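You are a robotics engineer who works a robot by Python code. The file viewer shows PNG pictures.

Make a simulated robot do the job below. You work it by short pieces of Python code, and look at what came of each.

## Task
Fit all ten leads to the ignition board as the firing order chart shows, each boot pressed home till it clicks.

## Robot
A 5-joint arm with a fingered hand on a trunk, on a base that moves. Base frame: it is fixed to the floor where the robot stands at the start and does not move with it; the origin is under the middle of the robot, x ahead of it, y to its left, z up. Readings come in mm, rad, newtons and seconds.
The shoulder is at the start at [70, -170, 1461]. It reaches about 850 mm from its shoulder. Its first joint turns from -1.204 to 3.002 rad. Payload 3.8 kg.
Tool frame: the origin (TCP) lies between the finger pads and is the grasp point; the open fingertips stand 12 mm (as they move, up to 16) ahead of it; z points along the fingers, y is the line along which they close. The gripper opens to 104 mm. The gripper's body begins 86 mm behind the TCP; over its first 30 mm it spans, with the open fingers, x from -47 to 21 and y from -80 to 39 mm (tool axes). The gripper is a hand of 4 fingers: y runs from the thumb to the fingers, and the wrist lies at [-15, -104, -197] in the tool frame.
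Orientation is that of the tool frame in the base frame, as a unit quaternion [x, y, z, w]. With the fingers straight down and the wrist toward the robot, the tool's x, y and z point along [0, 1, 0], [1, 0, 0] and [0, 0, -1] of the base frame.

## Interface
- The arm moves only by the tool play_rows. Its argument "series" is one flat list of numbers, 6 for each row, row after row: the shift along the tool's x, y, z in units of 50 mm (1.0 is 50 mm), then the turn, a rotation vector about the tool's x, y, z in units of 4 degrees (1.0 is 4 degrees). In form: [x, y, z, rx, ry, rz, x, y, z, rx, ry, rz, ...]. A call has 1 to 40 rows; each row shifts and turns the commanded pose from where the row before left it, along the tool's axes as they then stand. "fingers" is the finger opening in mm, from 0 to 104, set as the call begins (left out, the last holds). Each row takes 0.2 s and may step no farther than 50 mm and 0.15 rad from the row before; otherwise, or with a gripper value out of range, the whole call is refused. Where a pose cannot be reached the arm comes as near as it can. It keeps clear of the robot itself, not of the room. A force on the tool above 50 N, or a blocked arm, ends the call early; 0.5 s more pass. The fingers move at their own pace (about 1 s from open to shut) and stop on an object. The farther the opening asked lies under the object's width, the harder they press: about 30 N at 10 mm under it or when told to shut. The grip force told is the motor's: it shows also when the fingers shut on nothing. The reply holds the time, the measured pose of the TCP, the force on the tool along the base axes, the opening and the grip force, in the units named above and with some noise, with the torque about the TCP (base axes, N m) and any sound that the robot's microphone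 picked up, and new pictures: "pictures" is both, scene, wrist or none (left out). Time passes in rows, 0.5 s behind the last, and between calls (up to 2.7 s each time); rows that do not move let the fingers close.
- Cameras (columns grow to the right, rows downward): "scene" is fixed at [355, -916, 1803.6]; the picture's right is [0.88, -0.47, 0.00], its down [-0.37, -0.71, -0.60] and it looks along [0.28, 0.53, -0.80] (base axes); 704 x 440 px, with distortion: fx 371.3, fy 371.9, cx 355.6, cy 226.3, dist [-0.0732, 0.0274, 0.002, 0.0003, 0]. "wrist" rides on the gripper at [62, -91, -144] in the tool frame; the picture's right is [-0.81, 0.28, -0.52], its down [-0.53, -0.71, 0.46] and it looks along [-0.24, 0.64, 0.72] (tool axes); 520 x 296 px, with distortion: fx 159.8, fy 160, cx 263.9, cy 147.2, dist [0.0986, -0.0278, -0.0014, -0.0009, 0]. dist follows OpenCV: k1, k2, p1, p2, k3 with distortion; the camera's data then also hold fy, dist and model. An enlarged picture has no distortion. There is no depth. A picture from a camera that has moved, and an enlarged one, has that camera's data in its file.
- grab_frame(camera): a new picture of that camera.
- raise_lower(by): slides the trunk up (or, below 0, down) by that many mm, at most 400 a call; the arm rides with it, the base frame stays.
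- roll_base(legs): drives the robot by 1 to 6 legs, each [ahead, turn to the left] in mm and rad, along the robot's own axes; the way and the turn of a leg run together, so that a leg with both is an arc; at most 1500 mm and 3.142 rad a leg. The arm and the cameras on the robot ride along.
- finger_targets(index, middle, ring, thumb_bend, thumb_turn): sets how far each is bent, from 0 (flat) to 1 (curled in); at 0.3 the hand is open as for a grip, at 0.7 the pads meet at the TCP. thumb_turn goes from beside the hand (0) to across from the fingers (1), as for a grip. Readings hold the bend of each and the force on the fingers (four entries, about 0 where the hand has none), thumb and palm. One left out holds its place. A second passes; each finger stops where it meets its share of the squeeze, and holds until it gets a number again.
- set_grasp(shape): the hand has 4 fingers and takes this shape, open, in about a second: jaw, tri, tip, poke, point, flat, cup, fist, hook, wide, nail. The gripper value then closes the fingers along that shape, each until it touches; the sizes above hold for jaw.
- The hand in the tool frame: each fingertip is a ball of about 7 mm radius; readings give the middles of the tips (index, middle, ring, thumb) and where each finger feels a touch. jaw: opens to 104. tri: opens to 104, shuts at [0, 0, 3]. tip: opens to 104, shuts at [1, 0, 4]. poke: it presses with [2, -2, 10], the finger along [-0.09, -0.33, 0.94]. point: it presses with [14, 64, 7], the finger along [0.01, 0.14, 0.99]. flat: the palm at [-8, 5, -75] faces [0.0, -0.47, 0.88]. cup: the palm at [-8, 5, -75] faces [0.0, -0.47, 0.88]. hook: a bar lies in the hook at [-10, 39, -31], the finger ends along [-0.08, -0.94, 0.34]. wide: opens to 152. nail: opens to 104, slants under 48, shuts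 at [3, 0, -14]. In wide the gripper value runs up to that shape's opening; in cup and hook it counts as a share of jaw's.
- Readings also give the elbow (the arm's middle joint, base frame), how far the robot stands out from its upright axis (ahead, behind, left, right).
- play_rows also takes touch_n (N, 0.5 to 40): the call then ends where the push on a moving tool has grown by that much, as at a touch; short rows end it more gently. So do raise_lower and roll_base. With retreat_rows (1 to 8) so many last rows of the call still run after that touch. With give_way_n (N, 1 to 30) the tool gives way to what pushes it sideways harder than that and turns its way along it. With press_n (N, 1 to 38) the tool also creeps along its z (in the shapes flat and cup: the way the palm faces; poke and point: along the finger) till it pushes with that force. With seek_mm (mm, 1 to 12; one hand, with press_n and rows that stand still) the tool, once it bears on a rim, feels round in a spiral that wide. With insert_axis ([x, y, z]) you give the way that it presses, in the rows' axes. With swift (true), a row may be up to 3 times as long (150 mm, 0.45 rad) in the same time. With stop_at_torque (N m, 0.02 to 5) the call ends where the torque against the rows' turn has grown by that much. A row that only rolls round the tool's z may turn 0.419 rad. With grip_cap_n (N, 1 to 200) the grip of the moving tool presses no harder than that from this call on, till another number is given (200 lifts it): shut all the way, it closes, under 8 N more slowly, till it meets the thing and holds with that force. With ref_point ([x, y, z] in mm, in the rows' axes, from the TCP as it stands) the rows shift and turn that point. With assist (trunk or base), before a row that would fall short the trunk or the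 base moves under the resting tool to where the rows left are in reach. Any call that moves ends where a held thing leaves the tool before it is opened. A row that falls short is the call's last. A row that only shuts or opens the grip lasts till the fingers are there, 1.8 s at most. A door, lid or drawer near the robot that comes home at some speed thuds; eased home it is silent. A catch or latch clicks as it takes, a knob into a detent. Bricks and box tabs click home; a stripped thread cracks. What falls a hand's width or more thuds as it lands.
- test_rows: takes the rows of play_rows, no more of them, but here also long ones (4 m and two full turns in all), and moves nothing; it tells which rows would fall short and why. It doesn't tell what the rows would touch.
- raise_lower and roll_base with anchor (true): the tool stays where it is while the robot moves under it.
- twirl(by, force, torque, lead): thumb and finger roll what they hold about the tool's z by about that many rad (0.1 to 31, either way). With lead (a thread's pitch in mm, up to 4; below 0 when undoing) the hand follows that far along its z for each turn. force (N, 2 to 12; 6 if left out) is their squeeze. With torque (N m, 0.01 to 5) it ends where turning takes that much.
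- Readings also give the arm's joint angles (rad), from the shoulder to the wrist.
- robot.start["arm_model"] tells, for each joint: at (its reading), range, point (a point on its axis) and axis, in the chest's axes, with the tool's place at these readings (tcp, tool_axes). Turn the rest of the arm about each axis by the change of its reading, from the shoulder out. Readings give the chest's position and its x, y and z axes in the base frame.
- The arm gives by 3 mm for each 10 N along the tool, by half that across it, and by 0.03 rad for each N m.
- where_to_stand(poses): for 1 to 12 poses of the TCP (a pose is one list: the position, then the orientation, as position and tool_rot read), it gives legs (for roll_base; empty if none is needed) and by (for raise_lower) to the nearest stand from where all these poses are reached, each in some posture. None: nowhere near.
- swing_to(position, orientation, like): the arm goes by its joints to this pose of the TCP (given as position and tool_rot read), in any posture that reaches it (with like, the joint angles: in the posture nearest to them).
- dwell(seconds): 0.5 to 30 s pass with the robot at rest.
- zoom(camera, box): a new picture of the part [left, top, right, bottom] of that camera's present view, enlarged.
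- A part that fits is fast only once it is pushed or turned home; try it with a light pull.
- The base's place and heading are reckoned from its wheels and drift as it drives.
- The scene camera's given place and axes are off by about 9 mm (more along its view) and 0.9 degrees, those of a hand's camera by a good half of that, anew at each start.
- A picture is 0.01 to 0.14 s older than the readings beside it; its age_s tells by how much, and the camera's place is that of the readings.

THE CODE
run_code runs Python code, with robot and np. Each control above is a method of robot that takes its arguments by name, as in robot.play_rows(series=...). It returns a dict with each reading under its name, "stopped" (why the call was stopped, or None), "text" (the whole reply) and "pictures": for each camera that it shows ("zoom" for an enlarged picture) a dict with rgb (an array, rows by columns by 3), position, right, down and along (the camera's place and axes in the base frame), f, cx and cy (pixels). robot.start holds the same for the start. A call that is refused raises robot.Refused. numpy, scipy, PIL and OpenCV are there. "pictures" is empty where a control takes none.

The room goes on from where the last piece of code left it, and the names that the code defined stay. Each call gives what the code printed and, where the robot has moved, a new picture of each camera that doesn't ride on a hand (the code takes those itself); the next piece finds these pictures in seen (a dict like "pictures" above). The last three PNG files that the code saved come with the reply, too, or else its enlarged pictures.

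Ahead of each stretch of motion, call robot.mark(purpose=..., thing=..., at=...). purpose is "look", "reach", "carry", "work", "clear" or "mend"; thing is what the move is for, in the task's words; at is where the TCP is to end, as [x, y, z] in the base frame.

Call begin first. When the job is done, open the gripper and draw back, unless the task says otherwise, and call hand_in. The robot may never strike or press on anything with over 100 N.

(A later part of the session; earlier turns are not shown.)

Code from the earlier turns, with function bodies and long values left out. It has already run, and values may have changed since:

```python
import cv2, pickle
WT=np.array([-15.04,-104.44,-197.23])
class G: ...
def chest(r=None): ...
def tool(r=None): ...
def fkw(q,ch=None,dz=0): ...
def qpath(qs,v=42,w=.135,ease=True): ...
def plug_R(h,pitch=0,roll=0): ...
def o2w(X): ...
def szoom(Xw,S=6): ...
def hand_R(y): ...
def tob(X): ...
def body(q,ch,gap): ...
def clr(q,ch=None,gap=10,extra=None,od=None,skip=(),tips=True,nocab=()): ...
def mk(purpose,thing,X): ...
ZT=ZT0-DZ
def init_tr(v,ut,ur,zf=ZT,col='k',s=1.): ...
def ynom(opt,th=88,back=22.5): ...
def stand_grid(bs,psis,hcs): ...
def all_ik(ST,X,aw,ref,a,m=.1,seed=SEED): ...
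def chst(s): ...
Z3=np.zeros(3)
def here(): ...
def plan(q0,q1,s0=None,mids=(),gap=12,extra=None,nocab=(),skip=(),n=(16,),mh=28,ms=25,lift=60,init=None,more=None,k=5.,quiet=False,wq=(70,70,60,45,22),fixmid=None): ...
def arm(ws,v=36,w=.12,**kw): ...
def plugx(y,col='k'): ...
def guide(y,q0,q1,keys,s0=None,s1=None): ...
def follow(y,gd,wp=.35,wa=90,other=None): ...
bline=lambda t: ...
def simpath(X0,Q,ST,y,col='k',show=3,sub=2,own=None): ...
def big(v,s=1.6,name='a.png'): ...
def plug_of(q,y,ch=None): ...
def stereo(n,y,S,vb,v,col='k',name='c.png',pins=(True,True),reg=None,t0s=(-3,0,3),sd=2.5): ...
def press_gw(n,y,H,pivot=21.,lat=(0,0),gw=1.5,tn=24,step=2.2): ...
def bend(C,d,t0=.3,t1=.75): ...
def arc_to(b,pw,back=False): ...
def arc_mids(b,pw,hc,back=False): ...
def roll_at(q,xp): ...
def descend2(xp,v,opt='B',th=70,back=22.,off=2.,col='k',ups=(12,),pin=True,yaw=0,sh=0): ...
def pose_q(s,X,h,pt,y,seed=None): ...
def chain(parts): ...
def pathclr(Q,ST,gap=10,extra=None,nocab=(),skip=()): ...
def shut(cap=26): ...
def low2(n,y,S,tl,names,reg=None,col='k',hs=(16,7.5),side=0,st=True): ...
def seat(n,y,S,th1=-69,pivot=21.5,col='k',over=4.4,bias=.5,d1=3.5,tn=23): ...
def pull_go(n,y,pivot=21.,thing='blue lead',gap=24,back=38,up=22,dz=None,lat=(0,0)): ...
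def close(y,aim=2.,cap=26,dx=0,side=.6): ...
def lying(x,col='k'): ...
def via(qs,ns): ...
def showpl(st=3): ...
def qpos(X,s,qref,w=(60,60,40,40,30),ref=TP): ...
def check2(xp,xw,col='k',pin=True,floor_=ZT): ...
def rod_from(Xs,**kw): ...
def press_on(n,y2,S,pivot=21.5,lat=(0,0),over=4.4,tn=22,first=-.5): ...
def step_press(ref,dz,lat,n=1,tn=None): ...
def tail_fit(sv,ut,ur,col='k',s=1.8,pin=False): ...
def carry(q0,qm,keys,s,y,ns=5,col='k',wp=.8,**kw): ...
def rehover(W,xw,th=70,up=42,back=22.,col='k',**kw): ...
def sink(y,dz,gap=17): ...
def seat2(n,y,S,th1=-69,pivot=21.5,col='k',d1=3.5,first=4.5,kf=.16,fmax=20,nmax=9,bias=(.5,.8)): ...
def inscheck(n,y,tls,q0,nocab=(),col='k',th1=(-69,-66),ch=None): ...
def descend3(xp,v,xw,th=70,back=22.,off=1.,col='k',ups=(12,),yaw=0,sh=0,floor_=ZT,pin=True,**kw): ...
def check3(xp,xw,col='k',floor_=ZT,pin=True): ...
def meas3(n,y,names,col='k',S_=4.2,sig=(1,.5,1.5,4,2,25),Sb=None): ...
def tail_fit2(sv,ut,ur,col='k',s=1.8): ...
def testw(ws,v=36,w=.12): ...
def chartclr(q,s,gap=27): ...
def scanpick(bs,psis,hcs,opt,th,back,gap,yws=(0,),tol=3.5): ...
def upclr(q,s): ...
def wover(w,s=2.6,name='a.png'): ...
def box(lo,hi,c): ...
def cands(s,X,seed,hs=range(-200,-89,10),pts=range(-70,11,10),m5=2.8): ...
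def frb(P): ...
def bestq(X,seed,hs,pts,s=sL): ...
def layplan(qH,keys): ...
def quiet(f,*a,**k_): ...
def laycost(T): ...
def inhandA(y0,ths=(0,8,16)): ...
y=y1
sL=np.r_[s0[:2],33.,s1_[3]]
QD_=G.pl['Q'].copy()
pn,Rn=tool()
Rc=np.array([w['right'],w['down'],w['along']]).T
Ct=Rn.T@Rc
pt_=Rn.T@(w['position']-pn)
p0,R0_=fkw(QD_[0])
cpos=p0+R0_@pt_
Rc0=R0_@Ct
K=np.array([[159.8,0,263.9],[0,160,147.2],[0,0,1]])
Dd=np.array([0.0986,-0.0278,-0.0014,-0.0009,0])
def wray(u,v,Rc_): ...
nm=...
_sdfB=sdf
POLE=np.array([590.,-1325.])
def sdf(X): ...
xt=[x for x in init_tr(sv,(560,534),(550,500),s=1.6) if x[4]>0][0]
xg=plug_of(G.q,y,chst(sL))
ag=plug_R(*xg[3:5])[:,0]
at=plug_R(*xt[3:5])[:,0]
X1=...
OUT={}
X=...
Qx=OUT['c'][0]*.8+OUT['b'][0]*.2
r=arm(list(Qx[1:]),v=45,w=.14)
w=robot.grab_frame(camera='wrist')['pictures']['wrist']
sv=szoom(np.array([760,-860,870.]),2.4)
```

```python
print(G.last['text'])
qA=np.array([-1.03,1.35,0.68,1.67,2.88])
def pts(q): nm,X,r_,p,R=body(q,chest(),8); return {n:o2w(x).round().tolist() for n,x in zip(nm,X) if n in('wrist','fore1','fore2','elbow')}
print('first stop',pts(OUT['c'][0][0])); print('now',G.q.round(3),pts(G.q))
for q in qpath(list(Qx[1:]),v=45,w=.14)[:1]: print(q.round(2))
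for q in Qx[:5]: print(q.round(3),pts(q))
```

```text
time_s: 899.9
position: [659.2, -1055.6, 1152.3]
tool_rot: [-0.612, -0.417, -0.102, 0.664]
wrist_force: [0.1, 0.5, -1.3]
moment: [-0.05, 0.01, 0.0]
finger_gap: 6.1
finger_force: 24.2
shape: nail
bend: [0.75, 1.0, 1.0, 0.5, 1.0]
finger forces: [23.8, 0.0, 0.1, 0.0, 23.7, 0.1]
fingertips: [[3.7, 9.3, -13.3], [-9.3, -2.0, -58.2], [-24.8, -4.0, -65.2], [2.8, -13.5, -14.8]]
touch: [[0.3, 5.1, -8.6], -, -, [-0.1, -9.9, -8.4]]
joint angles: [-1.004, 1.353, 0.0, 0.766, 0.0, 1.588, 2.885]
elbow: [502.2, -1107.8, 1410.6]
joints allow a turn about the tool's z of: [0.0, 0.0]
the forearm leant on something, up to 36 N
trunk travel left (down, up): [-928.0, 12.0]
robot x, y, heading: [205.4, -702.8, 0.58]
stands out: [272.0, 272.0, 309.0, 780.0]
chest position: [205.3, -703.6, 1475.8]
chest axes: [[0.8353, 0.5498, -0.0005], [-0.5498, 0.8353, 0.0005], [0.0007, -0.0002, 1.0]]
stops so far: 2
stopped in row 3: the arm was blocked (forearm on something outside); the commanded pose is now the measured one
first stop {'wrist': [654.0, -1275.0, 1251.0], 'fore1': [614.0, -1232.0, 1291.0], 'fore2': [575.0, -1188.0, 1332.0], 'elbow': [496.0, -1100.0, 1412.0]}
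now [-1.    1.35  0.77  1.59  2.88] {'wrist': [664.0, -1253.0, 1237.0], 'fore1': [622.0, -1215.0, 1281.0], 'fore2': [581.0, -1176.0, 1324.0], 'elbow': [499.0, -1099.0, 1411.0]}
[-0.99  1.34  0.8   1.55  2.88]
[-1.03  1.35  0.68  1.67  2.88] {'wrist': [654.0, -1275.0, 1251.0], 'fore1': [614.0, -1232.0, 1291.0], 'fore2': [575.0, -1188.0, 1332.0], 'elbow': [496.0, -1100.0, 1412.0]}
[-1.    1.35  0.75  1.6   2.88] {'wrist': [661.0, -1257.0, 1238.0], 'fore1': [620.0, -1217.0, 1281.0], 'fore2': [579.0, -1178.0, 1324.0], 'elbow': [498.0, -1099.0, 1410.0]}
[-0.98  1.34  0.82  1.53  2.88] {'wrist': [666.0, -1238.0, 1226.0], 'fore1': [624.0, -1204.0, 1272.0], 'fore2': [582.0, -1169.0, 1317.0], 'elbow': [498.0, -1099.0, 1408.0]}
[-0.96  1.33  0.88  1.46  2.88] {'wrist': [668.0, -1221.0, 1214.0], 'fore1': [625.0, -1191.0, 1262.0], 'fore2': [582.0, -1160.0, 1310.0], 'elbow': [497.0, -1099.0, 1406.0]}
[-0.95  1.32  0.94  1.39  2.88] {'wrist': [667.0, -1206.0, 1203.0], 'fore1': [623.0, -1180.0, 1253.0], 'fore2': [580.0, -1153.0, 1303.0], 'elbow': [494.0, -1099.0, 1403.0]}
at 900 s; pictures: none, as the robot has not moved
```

```python
def sdf(X):
    D=_sdfB(X); X=np.asarray(X,float); d=np.maximum(np.array([150,-1600,0.])-X,X-np.array([610,-1150,1285.])); D['south']=np.linalg.norm(np.maximum(d,0),axis=-1)+np.minimum(d.max(-1),0)
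    D['pole']=np.hypot(X[...,0]-550,X[...,1]+1350)-45; return D
print(clr(G.q),[clr(q)[0] for q in QD_[:8]])
sL=here(); 
for X in ((930,-905,890),(900,-905,890)):
  for h in (15,30):
    for pt in (-20,-30,-40):
        for q in pose_q(sL,X,h,pt,y,seed=[-.3,1.,1.,0,1.])[:2]: print(X,h,pt,q.round(2),clr(q,chst(sL),20,od=Z3)[0],round(np.degrees(np.arcsin(fkw(q,chst(sL))[1][2,1]))))
```

```text
((-33.6, 'fore1', 'south'), (409.2, 'idx1', '8')) [(122.2, 'fore2', 'south'), (103.6, 'fore2', 'south'), (85.2, 'fore2', 'south'), (66.9, 'fore2', 'south'), (48.6, 'fore2', 'south'), (30.7, 'fore2', 'south'), (4.4, 'fore1', 'south'), (-27.4, 'fore1', 'south')]
at 900 s; pictures: none, as the robot has not moved
```

```python
a_h=hand_R(y)[:,0]; ST=stand_grid([sL[:2]],(sL[2],42,50),(1150,1220,1290,1360,1420))
for X in ((925,-905,890),):
  for h in (0,15,30,45):
    for pt in (-15,-28,-40):
        H=all_ik(ST,np.array(X,float),plug_R(h,pt)[:,0],y[:3],a_h); o_=[]
        for s,L_ in zip(ST,H):
            for q,Rw in L_:
                c_=clr(q,chst(s),20,od=Z3); c2=clr(q,chst(s),20,od=Z3,skip=('table',))
                if c_[0][0]>0 and c2[0][0]>25: o_.append((int(s[2]),int(s[3]),round(np.degrees(np.arcsin(Rw[2,1]))),round(c_[0][0]),q.round(1).tolist()))
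        print(h,pt,len(o_),[o for o in o_ if o[0]==33][:3])
```

```text
0 -15 0 []
0 -28 0 []
0 -40 1 []
15 -15 0 []
15 -28 0 []
15 -40 0 []
30 -15 0 []
30 -28 0 []
30 -40 0 []
45 -15 0 []
45 -28 0 []
45 -40 0 []
at 900 s; pictures: none, as the robot has not moved
```

```python
ST=stand_grid([sL[:2]],(sL[2],),(1300,1390,sL[3]))
for X in ((920,-905),(885,-905)):
  for h in (-10,10,30):
    for pt in (-45,-55,-65):
        z_=ZT+6+40*np.sin(np.radians(-pt))+(-pt-30)*.55
        H=all_ik(ST,np.r_[X,z_],plug_R(h,pt)[:,0],y[:3],a_h); o_=[]
        for s,L_ in zip(ST,H):
            for q,Rw in L_:
                c_=clr(q,chst(s),20,od=Z3); c2=clr(q,chst(s),20,od=Z3,skip=('table',))
                o_.append((int(s[3]),round(np.degrees(np.arcsin(Rw[2,1]))),round(c_[0][0]),round(c2[0][0]),q.round(1).tolist()))
        print(X,h,pt,round(z_),o_)
```

```text
(920, -905) -10 -45 903 [(1300, -45, -40, -40, [0.8, 0.6, 0.6, -1.5, -0.6])]
(920, -905) -10 -55 913 [(1300, -36, -26, -26, [0.6, 0.6, 0.9, -1.5, -0.4]), (1390, -35, -16, -16, [0.7, 0.6, 0.6, -1.2, -0.4])]
(920, -905) -10 -65 922 [(1300, -27, -23, -23, [0.5, 0.6, 1.2, -1.5, -0.3]), (1390, -26, -12, -12, [0.4, 0.6, 0.9, -1.2, -0.3]), (1475, -24, 3, 3, [0.6, 0.5, 0.4, -0.7, -0.4])]
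(920, -905) 10 -45 903 [(1300, -47, -35, -35, [0.6, 0.6, 0.9, -1.5, -0.7]), (1390, -45, -25, -25, [0.8, 0.5, 0.4, -1.1, -0.8])]
(920, -905) 10 -55 913 [(1300, -38, -30, -30, [0.5, 0.6, 1.1, -1.5, -0.6]), (1390, -37, -21, -21, [0.5, 0.6, 0.8, -1.2, -0.6])]
(920, -905) 10 -65 922 [(1300, -28, -19, -19, [0.4, 0.7, 1.3, -1.4, -0.4]), (1390, -27, -7, -7, [0.4, 0.6, 1.0, -1.1, -0.5]), (1475, -26, 4, 4, [0.5, 0.5, 0.6, -0.7, -0.6])]
(920, -905) 30 -45 903 [(1300, -48, -35, -35, [0.5, 0.6, 1.1, -1.5, -0.9]), (1390, -47, -26, -26, [0.5, 0.5, 0.7, -1.1, -1.0])]
(920, -905) 30 -55 913 [(1300, -38, -24, -24, [0.4, 0.6, 1.2, -1.4, -0.7]), (1390, -38, -15, -15, [0.4, 0.6, 1.0, -1.1, -0.8])]
(920, -905) 30 -65 922 [(1300, -29, -12, -12, [0.3, 0.7, 1.4, -1.4, -0.5]), (1390, -28, -3, -3, [0.3, 0.6, 1.1, -1.0, -0.6]), (1475, -28, 6, 6, [0.4, 0.5, 0.7, -0.7, -0.7])]
(885, -905) -10 -45 903 [(1300, -46, -34, -34, [0.6, 0.6, 0.9, -1.7, -0.4]), (1390, -45, -22, -22, [0.7, 0.5, 0.5, -1.3, -0.5])]
(885, -905) -10 -55 913 [(1300, -37, -26, -26, [0.5, 0.6, 1.1, -1.7, -0.3]), (1390, -36, -16, -16, [0.5, 0.6, 0.9, -1.3, -0.3])]
(885, -905) -10 -65 922 [(1300, -27, -10, -10, [0.4, 0.7, 1.3, -1.6, -0.2]), (1390, -26, 0, 0, [0.3, 0.6, 1.1, -1.3, -0.2]), (1475, -25, 9, 9, [0.4, 0.5, 0.8, -0.9, -0.3])]
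(885, -905) 10 -45 903 [(1300, -47, -34, -34, [0.5, 0.6, 1.1, -1.6, -0.6]), (1390, -46, -24, -24, [0.5, 0.5, 0.8, -1.3, -0.7])]
(885, -905) 10 -55 913 [(1300, -38, -17, -17, [0.4, 0.6, 1.3, -1.6, -0.5]), (1390, -37, -10, -10, [0.4, 0.6, 1.0, -1.3, -0.5]), (1475, -36, 0, 0, [0.5, 0.5, 0.6, -0.9, -0.6])]
(885, -905) 10 -65 922 [(1300, -28, -7, -7, [0.3, 0.7, 1.4, -1.5, -0.3]), (1390, -28, 1, 1, [0.2, 0.6, 1.2, -1.2, -0.4]), (1475, -27, 6, 6, [0.3, 0.5, 0.9, -0.9, -0.5])]
(885, -905) 30 -45 903 [(1300, -48, -22, -22, [0.4, 0.6, 1.3, -1.6, -0.8]), (1390, -48, -15, -15, [0.4, 0.5, 1.0, -1.3, -0.9]), (1475, -46, -6, -6, [0.5, 0.5, 0.4, -0.8, -1.0])]
(885, -905) 30 -55 913 [(1300, -39, -12, -12, [0.3, 0.7, 1.4, -1.5, -0.6]), (1390, -38, -4, -4, [0.3, 0.6, 1.2, -1.2, -0.7]), (1475, -38, 0, 0, [0.3, 0.5, 0.8, -0.9, -0.8])]
(885, -905) 30 -65 922 [(1300, -29, -6, -6, [0.2, 0.7, 1.5, -1.4, -0.5]), (1390, -28, 0, 0, [0.2, 0.6, 1.3, -1.1, -0.5]), (1475, -28, 3, 3, [0.2, 0.5, 1.0, -0.8, -0.6])]
at 900 s; pictures: none, as the robot has not moved
```

```python
xt=[x for x in init_tr(sv,(599,542),(580,494),s=1.6) if x[4]>0][0]; print(xt.round())
xg=plug_of(G.q,y,chst(sL)); ag=plug_R(*xg[3:5])[:,0]; at=plug_R(*xt[3:5])[:,0]
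X1=np.array([xg[:3]-40*ag,xg[:3]-120*ag+[10,0,-10],(xg[:3]-120*ag+xt[:3]-120*at)/2+[10,20,0],xt[:3]-110*at,xt[:3]-40*at,xt[:3]+27*at])
qr=G.q+np.array([.11,.13,.0,-.03,-.03]); print(qr.round(2),pts(qr),clr(qr)[0],[pts(q)['fore2'] for q in QD_[3:6]])
qe=OUT['c'][0][-1]*.8+OUT['b'][0][-1]*.2
def northcost(p,R,t):
    W_=p+R@WT; return np.c_[np.maximum(-1120-W_[:,1]-np.maximum(.35-t,0)*600,0)*2]
OUT2={}
for name,mid,keys in (('a',[[-.7,1.4,1.2,.7,2.5],[-.6,1.1,2.1,-1.3,2.2]],[((745,-975,1140),-125,0),((620,-915,1060),-160,-25)]),('b',[[-.65,1.45,1.1,.8,2.5],[-.5,1.15,2.1,-1.4,2.0]],[((790,-980,1170),-125,0),((660,-915,1080),-160,-25)])):
    ini=via([qr]+[np.array(m) for m in mid]+[qe],[6,8,8]); gd=guide(y,qr,qe,keys,sL,sL)
    quiet(plan,qr,qe,sL,n=(22,),extra=plugx(y),more=follow(y,gd,wp=.8,wa=10,other=northcost),lift=0,init=ini,mh=60,ms=35,k=14,wq=(90,90,90,80,35)); Qx=np.vstack([G.q,(G.q+qr)/2,G.pl['Q']])
    G.lying=True; out=np.array(quiet(simpath,X1,Qx,np.array([sL]*len(Qx)),y)); OUT2[name]=(Qx,out); print(name,'rows',len(qpath(list(Qx[1:]),v=45,w=.14)))
    for i in range(0,len(Qx),2): Xr=out[2*i]; P_=pts(Qx[i]); print('  ',plug_of(Qx[i],y,chst(sL))[:5].round(),P_['wrist'],P_['elbow'],clr(Qx[i])[0][::2],'tail',tob(Xr[-1]).round(),'chart %.0f'%sdf(Xr)['chart'].min())
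    print(tob(out[-1][::3]).round()[:,:2].tolist(),tob(out[-1][-1]).round())
```

```text
[ 754. -897.  887.  -55.   63.    0.]
[-0.89  1.48  0.76  1.56  2.85] {'wrist': [739.0, -1217.0, 1285.0], 'fore1': [688.0, -1184.0, 1322.0], 'fore2': [638.0, -1150.0, 1359.0], 'elbow': [537.0, -1082.0, 1434.0]} (24.5, 'fore2', 'south') [[651.0, -1164.0, 1400.0], [637.0, -1171.0, 1385.0], [621.0, -1177.0, 1370.0]]
a rows 32
   [  657. -1069.  1150.  -106.    24.] [664.0, -1253.0, 1237.0] [499.0, -1099.0, 1411.0] (-33.6, 'south') tail [ 164. -435.  862.] chart 76
   [  728. -1036.  1191.   -95.    24.] [739.0, -1217.0, 1285.0] [537.0, -1082.0, 1434.0] (24.5, 'south') tail [ 164. -434.  862.] chart 75
   [  741. -1010.  1174.   -86.    17.] [767.0, -1175.0, 1290.0] [559.0, -1069.0, 1454.0] (50.7, 'south') tail [ 164. -434.  862.] chart 71
   [ 744. -985. 1152.  -79.   13.] [775.0, -1140.0, 1280.0] [571.0, -1060.0, 1462.0] (62.9, 'south') tail [ 164. -434.  861.] chart 68
   [ 737. -961. 1123.  -72.    9.] [767.0, -1108.0, 1261.0] [573.0, -1059.0, 1464.0] (63.2, 'south') tail [ 165. -434.  861.] chart 66
   [ 720. -929. 1080.  -65.    2.] [737.0, -1067.0, 1230.0] [566.0, -1064.0, 1458.0] (56.2, 'south') tail [ 165. -434.  862.] chart 64
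   [ 696. -896. 1029.  -64.  -13.] [674.0, -1005.0, 1199.0] [547.0, -1077.0, 1445.0] (60.0, 'south') tail [ 165. -436.  869.] chart 61
   [ 658. -885. 1015.  -71.  -35.] [591.0, -931.0, 1201.0] [518.0, -1092.0, 1426.0] (74.9, 'south') tail [ 162. -437.  868.] chart 60
   [ 613. -895. 1034. -101.  -43.] [524.0, -877.0, 1216.0] [437.0, -1107.0, 1361.0] (15.4, 'south') tail [ 162. -438.  869.] chart 58
   [ 563. -875. 1000. -143.  -44.] [525.0, -810.0, 1189.0] [343.0, -1026.0, 1224.0] (52.3, 'south') tail [ 354. -374.  868.] chart 0
   [ 519. -865.  966. -166.  -46.] [518.0, -794.0, 1157.0] [313.0, -989.0, 1197.0] (85.0, 'table') tail [ 368. -345.  868.] chart 0
   [ 482. -858.  929.  180.  -39.] [482.0, -802.0, 1125.0] [274.0, -981.0, 1201.0] (47.1, 'table') tail [ 348. -335.  868.] chart 0
   [ 448. -847.  892.  167.  -32.] [433.0, -817.0, 1093.0] [230.0, -976.0, 1215.0] (7.0, 'table') tail [ 322. -336.  868.] chart 0
[[-106.0, -357.0], [-59.0, -367.0], [-9.0, -369.0], [40.0, -367.0], [90.0, -363.0], [139.0, -358.0], [189.0, -353.0], [238.0, -346.0], [294.0, -339.0]] [ 322. -336.  868.]
b rows 31
   [  657. -1069.  1150.  -106.    24.] [664.0, -1253.0, 1237.0] [499.0, -1099.0, 1411.0] (-33.6, 'south') tail [ 164. -435.  862.] chart 76
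   [  728. -1036.  1191.   -95.    24.] [739.0, -1217.0, 1285.0] [537.0, -1082.0, 1434.0] (24.5, 'south') tail [ 164. -434.  862.] chart 75
   [  765. -1011.  1187.   -92.    18.] [773.0, -1180.0, 1301.0] [558.0, -1070.0, 1453.0] (55.2, 'south') tail [ 164. -434.  862.] chart 70
   [ 782. -988. 1176.  -89.   13.] [790.0, -1146.0, 1304.0] [571.0, -1060.0, 1465.0] (76.0, 'south') tail [ 164. -433.  861.] chart 60
   [ 775. -964. 1155.  -84.   11.] [789.0, -1117.0, 1289.0] [576.0, -1056.0, 1469.0] (79.8, 'south') tail [ 164. -433.  861.] chart 56
   [ 749. -937. 1115.  -77.    8.] [765.0, -1083.0, 1256.0] [574.0, -1058.0, 1465.0] (69.6, 'south') tail [ 164. -434.  861.] chart 56
   [ 718. -903. 1058.  -71.   -2.] [715.0, -1029.0, 1217.0] [564.0, -1066.0, 1457.0] (63.7, 'south') tail [ 165. -434.  866.] chart 53
   [ 684. -880. 1019.  -72.  -24.] [632.0, -954.0, 1201.0] [540.0, -1081.0, 1440.0] (82.3, 'south') tail [ 164. -435.  869.] chart 52
   [ 640. -885. 1029.  -99.  -38.] [546.0, -887.0, 1210.0] [452.0, -1105.0, 1368.0] (22.3, 'south') tail [ 163. -436.  869.] chart 51
   [ 585. -868. 1000. -138.  -42.] [536.0, -810.0, 1189.0] [353.0, -1026.0, 1224.0] (51.6, 'south') tail [ 335. -408.  868.] chart 0
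   [ 533. -862.  968. -161.  -45.] [525.0, -793.0, 1160.0] [322.0, -989.0, 1197.0] (87.1, 'table') tail [ 377. -362.  868.] chart 0
   [ 489. -856.  931. -177.  -39.] [486.0, -802.0, 1127.0] [278.0, -982.0, 1200.0] (48.5, 'table') tail [ 356. -345.  868.] chart 0
   [ 448. -847.  892.  167.  -32.] [433.0, -817.0, 1093.0] [230.0, -976.0, 1215.0] (7.0, 'table') tail [ 322. -345.  868.] chart 0
[[-106.0, -357.0], [-59.0, -367.0], [-9.0, -370.0], [40.0, -368.0], [90.0, -365.0], [140.0, -361.0], [189.0, -357.0], [239.0, -352.0], [295.0, -347.0]] [ 322. -345.  868.]
at 900 s; pictures: none, as the robot has not moved
```

```python
def boxd(X,lo,hi): d=np.maximum(np.array(lo,float)-X,X-np.array(hi,float)); return np.linalg.norm(np.maximum(d,0),axis=-1)+np.minimum(d.max(-1),0)
def sdf(X):
    D=_sdfB(X); X=np.asarray(X,float); D['south']=np.minimum(boxd(X,[150,-1600,0],[610,-1150,1285]),boxd(X,[0,-1600,0],[420,-1100,1700])); D['pole']=np.hypot(X[...,0]-550,X[...,1]+1350)-45; return D
for b_ in (bline(-320),bline(-250),sL[:2]):
  ST=stand_grid([b_],range(0,100,3),(1160,1220,1280,1340,1400,1440,1478)); print(b_.round())
  for P in ((455,-850),(490,-860),(520,-850),(520,-900)):
    row=[]
    for h in (150,160,170,180,195,210):
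        a_=plug_R(h,0); c=[]
        for th in (66,80):
          yy=ynom('B',th); H=all_ik(ST,np.r_[P,ZT+7.2],a_[:,0],yy[:3],hand_R(yy)[:,0])
          for s,L_ in zip(ST,H):
            for q,Rw in L_:
                ro=np.degrees(np.arctan2(-Rw[:,2]@a_[:,1],-Rw[:,2]@a_[:,2]))
                if abs(ro)<4 and not(q[1]<0 and q[0]<.4):
                    hh=clr(q,chst(s),27,od=Z3,skip=('table',))
                    if hh[0][0]>20 and hh[1][0]>10: c.append((int(s[2]),int(s[3])))
        if c: row.append('h%d:%d ψ%d-%d hc%d+'%(h,len(c),min(a for a,_ in c),max(a for a,_ in c),min(a for _,a in c)))
    print('  ',P,row)
```

```text
[ 145. -607.]
   (455, -850) ['h160:2 ψ78-78 hc1478+', 'h195:1 ψ0-0 hc1160+']
   (490, -860) ['h150:1 ψ69-69 hc1478+', 'h180:2 ψ0-3 hc1160+']
   (520, -850) ['h150:3 ψ69-72 hc1478+', 'h180:2 ψ9-9 hc1160+', 'h195:2 ψ6-9 hc1160+']
   (520, -900) ['h170:1 ψ3-3 hc1160+', 'h180:3 ψ0-6 hc1160+']
[ 136. -538.]
   (455, -850) ['h150:1 ψ0-0 hc1220+']
   (490, -860) ['h160:3 ψ0-72 hc1160+', 'h170:2 ψ0-3 hc1160+', 'h180:1 ψ0-0 hc1160+']
   (520, -850) ['h150:4 ψ3-12 hc1160+', 'h160:5 ψ0-75 hc1160+', 'h170:3 ψ0-6 hc1160+', 'h180:3 ψ0-6 hc1160+']
   (520, -900) ['h150:1 ψ3-3 hc1160+', 'h160:2 ψ3-3 hc1160+', 'h170:1 ψ0-0 hc1160+', 'h180:1 ψ0-0 hc1160+']
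[ 204. -694.]
   (455, -850) ['h160:1 ψ93-93 hc1478+']
   (490, -860) []
   (520, -850) ['h150:1 ψ81-81 hc1478+', 'h195:1 ψ15-15 hc1220+']
   (520, -900) ['h170:1 ψ90-90 hc1478+']
at 900 s; pictures: none, as the robot has not moved
```

```python
qr=G.q+np.array([.02,.12,.0,-.03,-.03]); print(pts(qr),clr(qr)[0],plug_of(qr,y,chst(sL)).round())
OUT3={}
for ps,X,h,pt in ((46,(445,-865,893),185,-32),(50,(450,-850,893),190,-33),(44,(445,-880,893),185,-32)):
    s2=np.r_[sL[:2],ps,sL[3]]; L_=pose_q(s2,X,h,pt,y,seed=[-.9,.37,1.92,-1.45,2.7])
    if not L_: print(ps,'none'); continue
    qe=L_[0]; x0_=plug_of(qr,y,chst(s2))[:3]; keys=[(x0_*.55+np.array(X)*.45+[0,-5,15],-125,5),(x0_*.25+np.array(X)*.75+[0,-5,15],-160,-25)]
    ini=via([qr,np.array([-.95,1.3,1.35,.6,2.6]),np.array([-.9,.95,2.1,-1.2,2.4]),qe],[6,7,8]); gd=guide(y,qr,qe,keys,s2,s2)
    quiet(plan,qr,qe,s2,n=(21,),extra=plugx(y),more=follow(y,gd,wp=.8,wa=30),lift=0,init=ini,mh=60,ms=35,k=14,wq=(90,90,90,80,35)); Qx=G.pl['Q'].copy()
    Q,ST=chain([(via([G.q,qr],[2]),sL),(qr,sL,s2),(Qx[1:],s2)]); G.lying=True; out=np.array(quiet(simpath,X1,Q,ST,y)); OUT3[ps]=(Qx,s2,out); print('psi',ps,qe.round(2),clr(qe,chst(s2),20)[0])
    for i in range(2,len(Q),3):
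        Xr=out[2*i]; nm,Xs,r_,p,R=body(Q[i],chst(ST[i]),8); print('  ',plug_of(Q[i],y,chst(ST[i]))[:5].round(),'elbow',Xs[-1].round(),'south %.0f'%(sdf(Xs)['south']-r_).min(),'tail',tob(Xr[-1]).round(),'chart %.0f'%sdf(Xr)['chart'].min())
    print(tob(out[-1][::3]).round()[:,:2].tolist(),tob(out[-1][-1]).round())
```

```text
{'wrist': [720.0, -1229.0, 1274.0], 'fore1': [673.0, -1193.0, 1314.0], 'fore2': [626.0, -1157.0, 1354.0], 'elbow': [532.0, -1085.0, 1433.0]} (15.3, 'fore2', 'south') [  703. -1052.  1174.   -97.    21.   -52.]
psi 46 [-0.96  0.34  1.99 -1.2   2.79] (6.8, 'idx1', 'table')
   [  703. -1052.  1174.   -97.    21.] elbow [  532. -1085.  1433.] south 16 tail [ 164. -435.  861.] chart 75
   [ 756. -965. 1174.  -88.   21.] elbow [  592. -1026.  1433.] south 75 tail [ 165. -434.  862.] chart 65
   [ 735. -928. 1150.  -89.   24.] elbow [  594. -1016.  1422.] south 76 tail [ 165. -432.  862.] chart 59
   [ 696. -904. 1107.  -89.   26.] elbow [  574. -1029.  1409.] south 53 tail [ 165. -432.  862.] chart 54
   [ 678. -862. 1009.  -89.   12.] elbow [  543. -1044.  1390.] south 63 tail [ 163. -432.  868.] chart 36
   [ 675. -859.  980.  -91.  -38.] elbow [  533. -1048.  1381.] south 52 tail [ 308. -433.  868.] chart 0
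   [ 611. -866.  984. -126.  -65.] elbow [ 437. -991. 1232.] south 39 tail [ 422. -335.  868.] chart 0
   [ 517. -861.  941. -156.  -60.] elbow [ 369. -974. 1210.] south 54 tail [ 365. -320.  868.] chart 0
   [ 462. -862.  910. -173.  -38.] elbow [  306. -1005.  1248.] south 23 tail [ 331. -320.  868.] chart 0
[[-109.0, -365.0], [-61.0, -363.0], [-12.0, -359.0], [38.0, -353.0], [87.0, -347.0], [137.0, -341.0], [186.0, -335.0], [236.0, -330.0], [292.0, -323.0]] [ 319. -320.  868.]
psi 50 [-0.97  0.34  1.99 -1.21  2.76] (6.8, 'idx1', 'table')
   [  703. -1052.  1174.   -97.    21.] elbow [  532. -1085.  1433.] south 16 tail [ 164. -435.  861.] chart 75
   [ 758. -960. 1174.  -87.   21.] elbow [  595. -1022.  1433.] south 80 tail [ 165. -434.  862.] chart 65
   [ 767. -894. 1162.  -83.   23.] elbow [ 621. -983. 1425.] south 127 tail [ 165. -428.  862.] chart 57
   [ 714. -890. 1124.  -91.   28.] elbow [  590. -1006.  1403.] south 80 tail [ 165. -425.  862.] chart 52
   [ 674. -867. 1057. -101.   24.] elbow [  554. -1026.  1382.] south 59 tail [ 165. -424.  862.] chart 37
   [ 668. -823.  956. -100.   -4.] elbow [  534. -1034.  1373.] south 60 tail [ 156. -422.  868.] chart 0
   [ 647. -846.  991. -116.  -49.] elbow [  488. -1025.  1309.] south 29 tail [ 398. -405.  868.] chart 0
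   [ 555. -845.  959. -152.  -58.] elbow [ 409. -973. 1221.] south 55 tail [ 399. -354.  868.] chart 0
   [ 486. -845.  926. -170.  -44.] elbow [ 344. -986. 1233.] south 42 tail [ 353. -344.  868.] chart 0
[[-103.0, -347.0], [-55.0, -346.0], [-5.0, -344.0], [45.0, -344.0], [95.0, -343.0], [144.0, -343.0], [194.0, -343.0], [244.0, -343.0], [300.0, -343.0]] [ 328. -343.  868.]
psi 44 [-0.96  0.37  1.98 -1.2   2.76] (7.3, 'idx1', 'table')
   [  703. -1052.  1174.   -97.    21.] elbow [  532. -1085.  1433.] south 16 tail [ 164. -435.  861.] chart 75
   [ 761. -954. 1174.  -87.   21.] elbow [  598. -1018.  1433.] south 86 tail [ 165. -434.  862.] chart 64
   [ 716. -938. 1139.  -86.   25.] elbow [  581. -1030.  1422.] south 56 tail [ 165. -433.  862.] chart 63
   [ 693. -897. 1075.  -78.   21.] elbow [  566. -1040.  1412.] south 50 tail [ 165. -432.  862.] chart 55
   [ 687. -864.  973.  -82.  -13.] elbow [  540. -1052.  1397.] south 57 tail [ 152. -433.  868.] chart 21
   [ 670. -891. 1018. -104.  -61.] elbow [  489. -1051.  1329.] south 13 tail [ 413. -317.  868.] chart 0
   [ 570. -877.  959. -113.  -72.] elbow [ 407. -976. 1209.] south 52 tail [ 382. -289.  868.] chart 0
   [ 496. -875.  935. -161.  -57.] elbow [ 345. -986. 1216.] south 42 tail [ 341. -295.  868.] chart 0
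   [ 445. -880.  893. -175.  -32.] elbow [  282. -1023.  1270.] south 5 tail [ 311. -298.  868.] chart 0
[[-111.0, -380.0], [-63.0, -376.0], [-14.0, -368.0], [35.0, -357.0], [83.0, -347.0], [132.0, -336.0], [180.0, -326.0], [229.0, -315.0], [284.0, -303.0]] [ 311. -298.  868.]
at 900 s; pictures: none, as the robot has not moved
```

```python
def fence(q,s):
    nm,X,r_,p,R=body(q,chst(s),20); return (boxd(X,[0,-1700,0],[640,-1120,1900])-r_).min()
for b_ in (sL[:2],bline(-320)):
  ST=stand_grid([b_],range(0,100,4),(1160,1220,1280,1340,1400,1478)); print(b_.round())
  for u,v_ in ((0,-330),(0,-430),(80,-330),(80,-430),(160,-430),(240,-450),(300,-450)):
    P=frb([u,v_,ZT+7.2])[0]; row=[]
    for h in (-40,-25,-10,10,30,60,90,120,150,170,190,210):
        a_=plug_R(h,0); c=[]
        for th in (66,80):
          yy=ynom('B',th); H=all_ik(ST,P,a_[:,0],yy[:3],hand_R(yy)[:,0])
          for s,L_ in zip(ST,H):
            for q,Rw in L_:
                ro=np.degrees(np.arctan2(-Rw[:,2]@a_[:,1],-Rw[:,2]@a_[:,2]))
                if abs(ro)<4 and not(q[1]<0 and q[0]<.4) and fence(q,s)>15:
                    hh=clr(q,chst(s),27,od=Z3,skip=('table',))
                    if hh[0][0]>12 and hh[1][0]>10: c.append(1)
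        if c: row.append('%d:%d'%(h,len(c)))
    print('  ',(u,v_),P[:2].round(),' '.join(row))
```

```text
[ 204. -694.]
   (0, -330) [ 583. -814.] 10:1 60:7 90:2 120:1 150:4 190:1 210:2
   (0, -430) [ 596. -913.] -40:1 -25:1 -10:4 60:8 150:1 190:1
   (80, -330) [ 662. -804.] -10:1 10:4 30:8 60:11 90:4 120:3 150:1 170:1 190:2 210:1
   (80, -430) [ 675. -903.] -40:1 -25:2 -10:5 10:6 30:2 60:16 120:1 150:1 170:1 190:2
   (160, -430) [ 754. -893.] -40:1 -25:2 -10:7 10:9 30:16 60:28 90:5 120:4 170:7 190:1
   (240, -450) [ 836. -902.] -10:3 10:19 30:29 60:35 90:9 120:3 150:3 170:3
   (300, -450) [ 896. -895.] 30:22 60:29 90:7 120:1
[ 145. -607.]
   (0, -330) [ 583. -814.] -40:1 -25:1 -10:3 10:10 30:7 60:26 90:5 120:5 150:3 170:3 190:1 210:1
   (0, -430) [ 596. -913.] -40:2 -25:4 -10:9 10:14 30:20 60:11 90:3 120:3 150:2 170:3 190:1
   (80, -330) [ 662. -804.] -10:7 10:12 30:25 60:39 90:10 120:5 150:2 170:4 190:1
   (80, -430) [ 675. -903.] -40:4 -25:8 -10:10 10:21 30:35 60:17 90:4 120:2 150:3 170:1
   (160, -430) [ 754. -893.] -40:6 -25:9 -10:11 10:24 30:37 60:17 90:10 120:2 150:1 170:2
   (240, -450) [ 836. -902.] -10:6 10:23 30:39 60:10 90:8 120:1
   (300, -450) [ 896. -895.] 30:15 60:6 90:7
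at 900 s; pictures: none, as the robot has not moved
```

```python
def sdf(X):
    D=_sdfB(X); X=np.asarray(X,float); D['south']=boxd(X,[0,-1700,0],[640,-1120,1900]); return D
OUT4={}
for ps in (44,48,52):
    s2=np.r_[sL[:2],ps,sL[3]]; c=[]
    for X in ((490,-850),(510,-860),(500,-820),(530,-840)):
      for h in range(-170,-119,10):
        for pt in (-15,-5,5):
            for q in pose_q(s2,np.r_[X,897.],h,pt,y,seed=[-1,.6,1.6,.1,2.5])[:1]:
                if q[0]>-1.06 and q[3]>-.7:
                    c_=clr(q,chst(s2),20)[0]; c.append((X[0]+h*2-c_[0]*3*(c_[0]<4),X,h,pt,q,c_))
    c.sort(key=lambda o:o[0]); print('psi',ps,len(c),[(o[1:4],o[4].round(2).tolist(),o[5]) for o in c[:2]])
    if not c: continue
    qe=c[0][4]
    quiet(plan,qr,qe,s2,n=(18,),extra=plugx(y),more=laycost(np.array([765,-905.])),lift=0,init=via([qr,qe],[18]),mh=45,ms=35,k=14,wq=(90,90,90,80,35)) if False else None
    gd=guide(y,qr,qe,[((630,-905,1070),-120,20)],s2,s2); quiet(plan,qr,qe,s2,n=(18,),extra=plugx(y),more=follow(y,gd,wp=.5,wa=30),lift=0,init=via([qr,qe],[18]),mh=35,ms=35,k=14,wq=(90,90,90,80,35)); Qx=G.pl['Q'].copy()
    Q,ST=chain([(via([G.q,qr],[2]),sL),(qr,sL,s2),(Qx[1:],s2)]); G.lying=True; out=np.array(quiet(simpath,X1,Q,ST,y)); OUT4[ps]=(Qx,s2,out)
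    for i in list(range(5,len(Q),3))+[len(Q)-1]:
        Xr=out[2*i]; nm,Xs,r_,p,R=body(Q[i],chst(ST[i]),8); print('  ',plug_of(Q[i],y,chst(ST[i]))[:5].round(),'wrist',Xs[nm.index('wrist')].round(),'elbow',Xs[-1].round(),'fence %.0f'%fence(Q[i],ST[i]),'tail',tob(Xr[-1]).round(),'chart %.0f'%sdf(Xr)['chart'].min())
    print(tob(out[-1][::3]).round().tolist(),tob(out[-1][-1]).round())
```

```text
psi 44 45 [(((490, -850), -160, -15), [-1.03, 0.48, 1.88, -0.59, 2.86], (0.7, 'idx2', 'table')), (((490, -850), -150, -15), [-1.03, 0.5, 1.89, -0.58, 2.67], (3.7, 'idx2', 'table'))]
   [ 761. -954. 1174.  -87.   21.] wrist [  810. -1124.  1275.] elbow [  598. -1018.  1433.] fence 21 tail [ 165. -434.  862.] chart 64
   [ 746. -872. 1180.  -60.   41.] wrist [  796. -1067.  1212.] elbow [  574. -1026.  1386.] fence 22 tail [ 103. -270.  864.] chart 92
   [ 674. -849. 1108. -102.   67.] wrist [  673. -1046.  1054.] elbow [  489. -1011.  1269.] fence 34 tail [  86. -198.  873.] chart 110
   [ 609. -849. 1042. -142.   58.] wrist [  563. -1041.   991.] elbow [  423. -1004.  1237.] fence 32 tail [  86. -197.  873.] chart 88
   [ 560. -840.  990. -149.   44.] wrist [  483. -1028.   979.] elbow [  370. -1013.  1240.] fence 35 tail [  87. -194.  872.] chart 51
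   [ 518. -792.  948. -154.   24.] wrist [ 420. -961. 1005.] elbow [  311. -1025.  1261.] fence 23 tail [  87. -192.  873.] chart 37
   [ 490. -850.  897. -160.  -15.] wrist [ 423. -898. 1083.] elbow [  307. -1049.  1296.] fence -1 tail [  88. -191.  879.] chart 22
   [ 490. -850.  897. -160.  -15.] wrist [ 423. -898. 1083.] elbow [  307. -1049.  1296.] fence -1 tail [  88. -191.  879.] chart 22
[[-59.0, -346.0, 887.0], [-11.0, -344.0, 875.0], [37.0, -353.0, 867.0], [87.0, -359.0, 864.0], [136.0, -352.0, 863.0], [174.0, -322.0, 865.0], [185.0, -275.0, 871.0], [160.0, -233.0, 876.0], [112.0, -204.0, 878.0]] [  88. -191.  879.]
psi 48 29 [(((500, -820), -150, -15), [-1.01, 0.47, 1.9, -0.62, 2.72], (2.7, 'idx2', 'table')), (((500, -820), -150, -5), [-1.04, 0.48, 1.74, -0.17, 2.85], (-5.3, 'idx2', 'table'))]
   [ 763. -951. 1174.  -86.   21.] wrist [  813. -1121.  1275.] elbow [  600. -1015.  1433.] fence 24 tail [ 165. -434.  862.] chart 64
   [ 748. -893. 1158.  -88.   33.] wrist [  801. -1079.  1221.] elbow [  593. -1008.  1402.] fence 40 tail [ 167. -398.  862.] chart 45
   [ 699. -855. 1125.  -98.   51.] wrist [  730. -1057.  1122.] elbow [  539. -1017.  1330.] fence 28 tail [ 172. -343.  862.] chart 30
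   [ 637. -841. 1070. -123.   56.] wrist [  629. -1042.  1037.] elbow [  473. -1012.  1273.] fence 31 tail [ 174. -340.  862.] chart 29
   [ 583. -841. 1012. -138.   46.] wrist [  536. -1039.  1000.] elbow [  416. -1013.  1256.] fence 34 tail [ 175. -340.  861.] chart 27
   [ 539. -801.  960. -146.   31.] wrist [ 462. -987.  995.] elbow [  359. -1018.  1259.] fence 30 tail [ 178. -342.  862.] chart 22
   [ 508. -787.  917. -146.    0.] wrist [ 435. -904. 1068.] elbow [  332. -1041.  1296.] fence 7 tail [ 298. -377.  868.] chart 0
   [ 500. -820.  897. -150.  -15.] wrist [ 439. -873. 1084.] elbow [  330. -1037.  1290.] fence 11 tail [ 347. -366.  868.] chart 0
[[-47.0, -311.0, 887.0], [-3.0, -292.0, 875.0], [43.0, -275.0, 867.0], [92.0, -264.0, 864.0], [141.0, -262.0, 863.0], [190.0, -272.0, 864.0], [236.0, -291.0, 864.0], [278.0, -317.0, 866.0], [324.0, -350.0, 867.0]] [ 347. -366.  868.]
psi 52 15 [(((490, -850), -170, 5), [-0.81, 0.33, 0.88, 1.1, -2.89], (-21.4, 'palm', 'table')), (((490, -850), -170, -5), [-0.97, 0.39, 1.23, 0.69, -2.83], (-22.4, 'idx2', 'table'))]
   [ 764. -949. 1174.  -86.   21.] wrist [  814. -1118.  1275.] elbow [  601. -1014.  1433.] fence 26 tail [ 165. -434.  862.] chart 64
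   [ 771. -882. 1162.  -79.   26.] wrist [  839. -1054.  1247.] elbow [ 623. -975. 1416.] fence 73 tail [ 165. -404.  862.] chart 49
   [ 711. -888. 1122.  -54.   36.] wrist [  768. -1078.  1168.] elbow [ 575. -998. 1361.] fence 33 tail [ 163. -399.  862.] chart 48
   [ 662. -855. 1082.  -28.  -14.] wrist [  700. -1056.  1086.] elbow [ 528. -998. 1306.] fence 34 tail [ 162. -398.  867.] chart 51
   [ 602. -846. 1044. -121.  -35.] wrist [  560. -1040.   995.] elbow [ 442. -989. 1249.] fence 33 tail [ 143. -424.  869.] chart 80
   [ 553. -854.  996. -164.   -4.] wrist [  474. -1040.   966.] elbow [ 392. -981. 1233.] fence 33 tail [  -2. -453.  869.] chart 102
   [ 515. -857.  939. -168.    7.] wrist [  420. -1036.   961.] elbow [ 359. -983. 1235.] fence 37 tail [ -21. -443.  869.] chart 103
   [ 490. -850.  897. -170.    5.] wrist [  387. -1016.   954.] elbow [ 336. -976. 1232.] fence 57 tail [   1. -483.  868.] chart 67
[[-57.0, -352.0, 900.0], [-10.0, -337.0, 903.0], [33.0, -311.0, 901.0], [79.0, -297.0, 892.0], [122.0, -314.0, 877.0], [132.0, -360.0, 866.0], [108.0, -403.0, 863.0], [70.0, -435.0, 865.0], [24.0, -467.0, 867.0]] [   1. -483.  868.]
at 900 s; pictures: none, as the robot has not moved
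```

```python
ST=stand_grid([sL[:2]],(15,22,28,33.4,40,47),(1478,)); PP=((800,-915,1290),(735,-915,1230),(680,-915,1170),(620,-910,1100),(555,-900,1020),(500,-885,950),(455,-870,893)); R_={}
for j,X in enumerate(PP):
    for h in range(-230,-59,10):
        for pt in range(-80,21,10):
            H=all_ik(ST,np.array(X,float),plug_R(h,pt)[:,0],y[:3],a_h)
            for i,L_ in enumerate(H):
                for q,Rw in L_:
                    if fence(q,ST[i])>5 and not(q[1]<0 and q[0]<.4) and clr(q,chst(ST[i]),10,od=Z3)[0][0]>3: R_.setdefault((i,j),[]).append((h,pt,q))
for i,s in enumerate(ST):
    print(s[2],[len(R_.get((i,j),[])) for j in range(len(PP))])
for j in range(len(PP)): print(PP[j],[(h,pt,q.round(1).tolist()) for h,pt,q in R_.get((3,j),[])][::4][:5])
```

```text
15.0 [117, 68, 37, 43, 67, 186, 119]
22.0 [70, 13, 8, 14, 39, 125, 121]
28.0 [44, 4, 0, 6, 34, 86, 117]
33.4 [31, 3, 0, 0, 19, 70, 102]
40.0 [19, 9, 0, 0, 8, 58, 96]
47.0 [0, 2, 0, 1, 5, 61, 97]
(800, -915, 1290) [(-230, -60, [-0.8, 1.9, 2.3, -1.8, 1.0]), (-190, -60, [-0.8, 1.9, 2.3, -1.9, 1.5]), (-130, -70, [-0.8, 1.8, 0.9, 1.8, -0.7]), (-130, -20, [-0.9, 1.8, 0.9, 1.7, -1.8]), (-120, -10, [-0.9, 1.9, 0.9, 1.7, -2.2])]
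(735, -915, 1230) [(-120, -10, [-1.0, 1.8, 1.1, 1.6, -2.2])]
(680, -915, 1170) []
(620, -910, 1100) []
(555, -900, 1020) [(-180, -30, [-0.6, 0.6, 2.3, -1.9, 2.5]), (-170, -10, [-0.5, 0.4, 0.7, 1.8, -1.7]), (-150, -30, [-0.6, 0.5, 0.9, 1.7, -1.3]), (-130, -30, [-0.5, 0.5, 0.8, 1.9, -0.9]), (-110, -60, [-0.6, 0.6, 2.3, -1.8, 1.3])]
(500, -885, 950) [(-200, -30, [-0.7, 0.4, 2.1, -1.8, 2.8]), (-190, -30, [-0.7, 0.4, 2.1, -1.7, 2.7]), (-190, 0, [-0.7, 0.4, 1.1, 1.2, -2.5]), (-180, -40, [-0.8, 0.4, 1.1, 1.2, -1.6]), (-170, -50, [-0.8, 0.4, 1.1, 1.2, -1.4])]
(455, -870, 893) [(-230, -80, [-1.0, 0.3, 1.5, 0.4, -1.2]), (-200, -80, [-0.9, 0.3, 1.4, 0.6, -1.1]), (-190, -70, [-0.9, 0.3, 1.3, 0.8, -1.3]), (-180, -80, [-0.9, 0.3, 1.4, 0.6, -1.1]), (-180, -50, [-0.6, 0.3, 1.9, -1.7, 2.3])]
at 900 s; pictures: none, as the robot has not moved
```

```python
qr=G.q+np.array([.0,.075,.0,-.01,-.02]); print(pts(qr),plug_of(qr,y,chst(sL)).round())
for q in QD_[9::2]: print(q.round(2),plug_of(q,y,chst(sL))[:5].round())
OUT5={}
for ps in (52,56):
    s2=np.r_[sL[:2],ps,sL[3]]; c=[]
    for X in ((465,-830),(480,-830),(490,-815),(500,-830),(510,-820)):
      for h in (-170,-160,-150):
        for pt in (-35,-28,-20):
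            for q in pose_q(s2,np.r_[X,896.],h,pt,y,seed=[-1,.4,1.9,-1,2.7])[:1]:
                c_=clr(q,chst(s2),20)[0]
                if q[0]>-1.05 and q[4]>0 and c_[0]>3: c.append((X[0]+h*1.5+X[1]*.5,X,h,pt,q,c_))
    c.sort(key=lambda o:o[0]); qe=c[0][4]; print('psi',ps,c[0][1:4],qe.round(2),c[0][5])
    ini=via([qr,QD_[10],QD_[13],QD_[16],np.array([-1.04,.55,1.65,.15,2.8]),qe],[3,3,4,5,7])
    def f(p,R,t): A=R@a_h; X=p+R@y[:3]; return np.c_[np.maximum(-A[:,2]-.45,0)*400,np.maximum(A[:,1]+.25*np.minimum(1,(1-t)*4),0)*200,np.maximum(X[:,0]-np.interp(X[:,2],[900,950,1050,1180],[540,560,660,800]),0)*1.5]
    quiet(plan,qr,qe,s2,n=(len(ini)-1,),extra=plugx(y),more=f,lift=0,init=ini,mh=22,ms=35,k=14,wq=(90,90,90,80,35)); Qx=G.pl['Q'].copy()
    Q,ST=chain([(via([G.q,qr],[2]),sL),(qr,sL,s2),(Qx[1:],s2)]); G.lying=True; out=np.array(quiet(simpath,X1,Q,ST,y)); OUT5[ps]=(Qx,s2,out)
    for i in list(range(5,len(Q),3))+[len(Q)-1]:
        Xr=out[2*i]; nm,Xs,r_,p,R=body(Q[i],chst(ST[i]),8); print('  ',plug_of(Q[i],y,chst(ST[i]))[:5].round(),'wrist',Xs[nm.index('wrist')].round(),'fence %.0f'%fence(Q[i],ST[i]),'tail',tob(Xr[-1]).round(),'chart %.0f'%sdf(Xr)['chart'].min(),'vmax %.0f'%tob(Xr)[:,1].max())
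    print(tob(out[-1][::3]).round().tolist(),tob(out[-1][-1]).round())
```

```text
{'wrist': [697.0, -1240.0, 1259.0], 'fore1': [653.0, -1203.0, 1301.0], 'fore2': [608.0, -1166.0, 1342.0], 'elbow': [519.0, -1091.0, 1425.0]} [  682. -1061.  1165.  -100.    22.   -55.]
[-1.05  1.23  0.8   1.62  2.88] [  597. -1077.  1127.  -113.    27.]
[-1.05  1.04  0.91  1.49  2.88] [  539. -1055.  1077.  -125.    29.]
[-1.05  0.86  1.    1.32  2.88] [  494. -1033.  1027.  -137.    26.]
[-1.05  0.73  1.07  1.15  2.87] [  464. -1010.   988.  -145.    23.]
[-1.04  0.64  1.15  0.98  2.78] [ 445. -985.  958. -147.   21.]
[-1.05  0.59  1.26  0.77  2.62] [ 439. -964.  932. -143.   18.]
[-1.06  0.6   1.42  0.41  2.51] [ 451. -952.  906. -139.    9.]
psi 52 ((465, -830), -170, -35) [-0.9   0.32  2.   -1.35  2.72] (11.5, 'idx1', 'table')
   [ 744. -961. 1165.  -89.   22.] wrist [  794. -1134.  1260.] fence 12 tail [ 165. -434.  862.] chart 64 vmax -333
   [ 756. -875. 1144.  -84.   24.] wrist [  827. -1044.  1233.] fence 71 tail [ 165. -431.  862.] chart 54 vmax -275
   [ 700. -833. 1087.  -92.   26.] wrist [  756. -1014.  1164.] fence 49 tail [ 165. -427.  862.] chart 42 vmax -232
   [ 648. -790. 1038. -105.   27.] wrist [ 670. -979. 1109.] fence 27 tail [ 165. -425.  863.] chart 32 vmax -203
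   [ 604. -745.  994. -124.   25.] wrist [ 576. -933. 1066.] fence 19 tail [ 163. -424.  865.] chart 15 vmax -186
   [ 564. -725.  954. -138.   14.] wrist [ 502. -887. 1061.] fence 21 tail [ 164. -425.  868.] chart 6 vmax -177
   [ 531. -742.  927. -145.   -2.] wrist [ 463. -852. 1084.] fence 22 tail [ 205. -449.  868.] chart 0 vmax -199
   [ 500. -781.  915. -154.  -19.] wrist [ 446. -821. 1107.] fence 28 tail [ 284. -456.  868.] chart 0 vmax -254
   [ 465. -830.  896. -170.  -35.] wrist [ 444. -790. 1095.] fence 55 tail [ 313. -437.  868.] chart 3 vmax -317
   [ 465. -830.  896. -170.  -35.] wrist [ 444. -790. 1095.] fence 55 tail [ 313. -437.  868.] chart 3 vmax -317
[[-86.0, -330.0, 873.0], [-39.0, -324.0, 862.0], [11.0, -318.0, 863.0], [60.0, -317.0, 864.0], [109.0, -325.0, 864.0], [157.0, -341.0, 864.0], [201.0, -363.0, 864.0], [243.0, -390.0, 866.0], [290.0, -422.0, 867.0]] [ 313. -437.  868.]
psi 56 ((465, -830), -170, -35) [-0.94  0.33  2.   -1.34  2.78] (12.1, 'idx1', 'table')
   [ 745. -960. 1165.  -89.   22.] wrist [  795. -1133.  1260.] fence 13 tail [ 165. -434.  862.] chart 64 vmax -332
   [ 786. -848. 1165.  -78.   22.] wrist [  870. -1008.  1260.] fence 109 tail [ 164. -392.  862.] chart 43 vmax -254
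   [ 724. -833. 1109.  -86.   26.] wrist [  800. -1005.  1186.] fence 80 tail [ 164. -388.  862.] chart 41 vmax -219
   [ 668. -813. 1057.  -97.   27.] wrist [ 719. -997. 1128.] fence 54 tail [ 165. -387.  862.] chart 38 vmax -195
   [ 618. -786. 1011. -110.   25.] wrist [ 634. -974. 1086.] fence 35 tail [ 163. -387.  865.] chart 28 vmax -178
   [ 578. -760.  969. -121.   18.] wrist [ 559. -937. 1067.] fence 25 tail [ 162. -388.  868.] chart 18 vmax -164
   [ 552. -748.  933. -124.    6.] wrist [ 509. -889. 1073.] fence 23 tail [ 165. -390.  867.] chart 11 vmax -160
   [ 526. -766.  913. -132.  -12.] wrist [ 476. -841. 1096.] fence 25 tail [ 257. -406.  866.] chart 0 vmax -193
   [ 483. -813.  904. -157.  -30.] wrist [ 448. -800. 1105.] fence 42 tail [ 322. -391.  868.] chart 0 vmax -269
   [ 465. -830.  896. -170.  -35.] wrist [ 443. -786. 1094.] fence 56 tail [ 331. -376.  868.] chart 0 vmax -306
[[-86.0, -330.0, 873.0], [-39.0, -322.0, 862.0], [10.0, -313.0, 863.0], [59.0, -307.0, 864.0], [109.0, -308.0, 864.0], [158.0, -315.0, 864.0], [206.0, -329.0, 864.0], [253.0, -345.0, 866.0], [305.0, -366.0, 867.0]] [ 331. -376.  868.]
at 900 s; pictures: none, as the robot has not moved
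```

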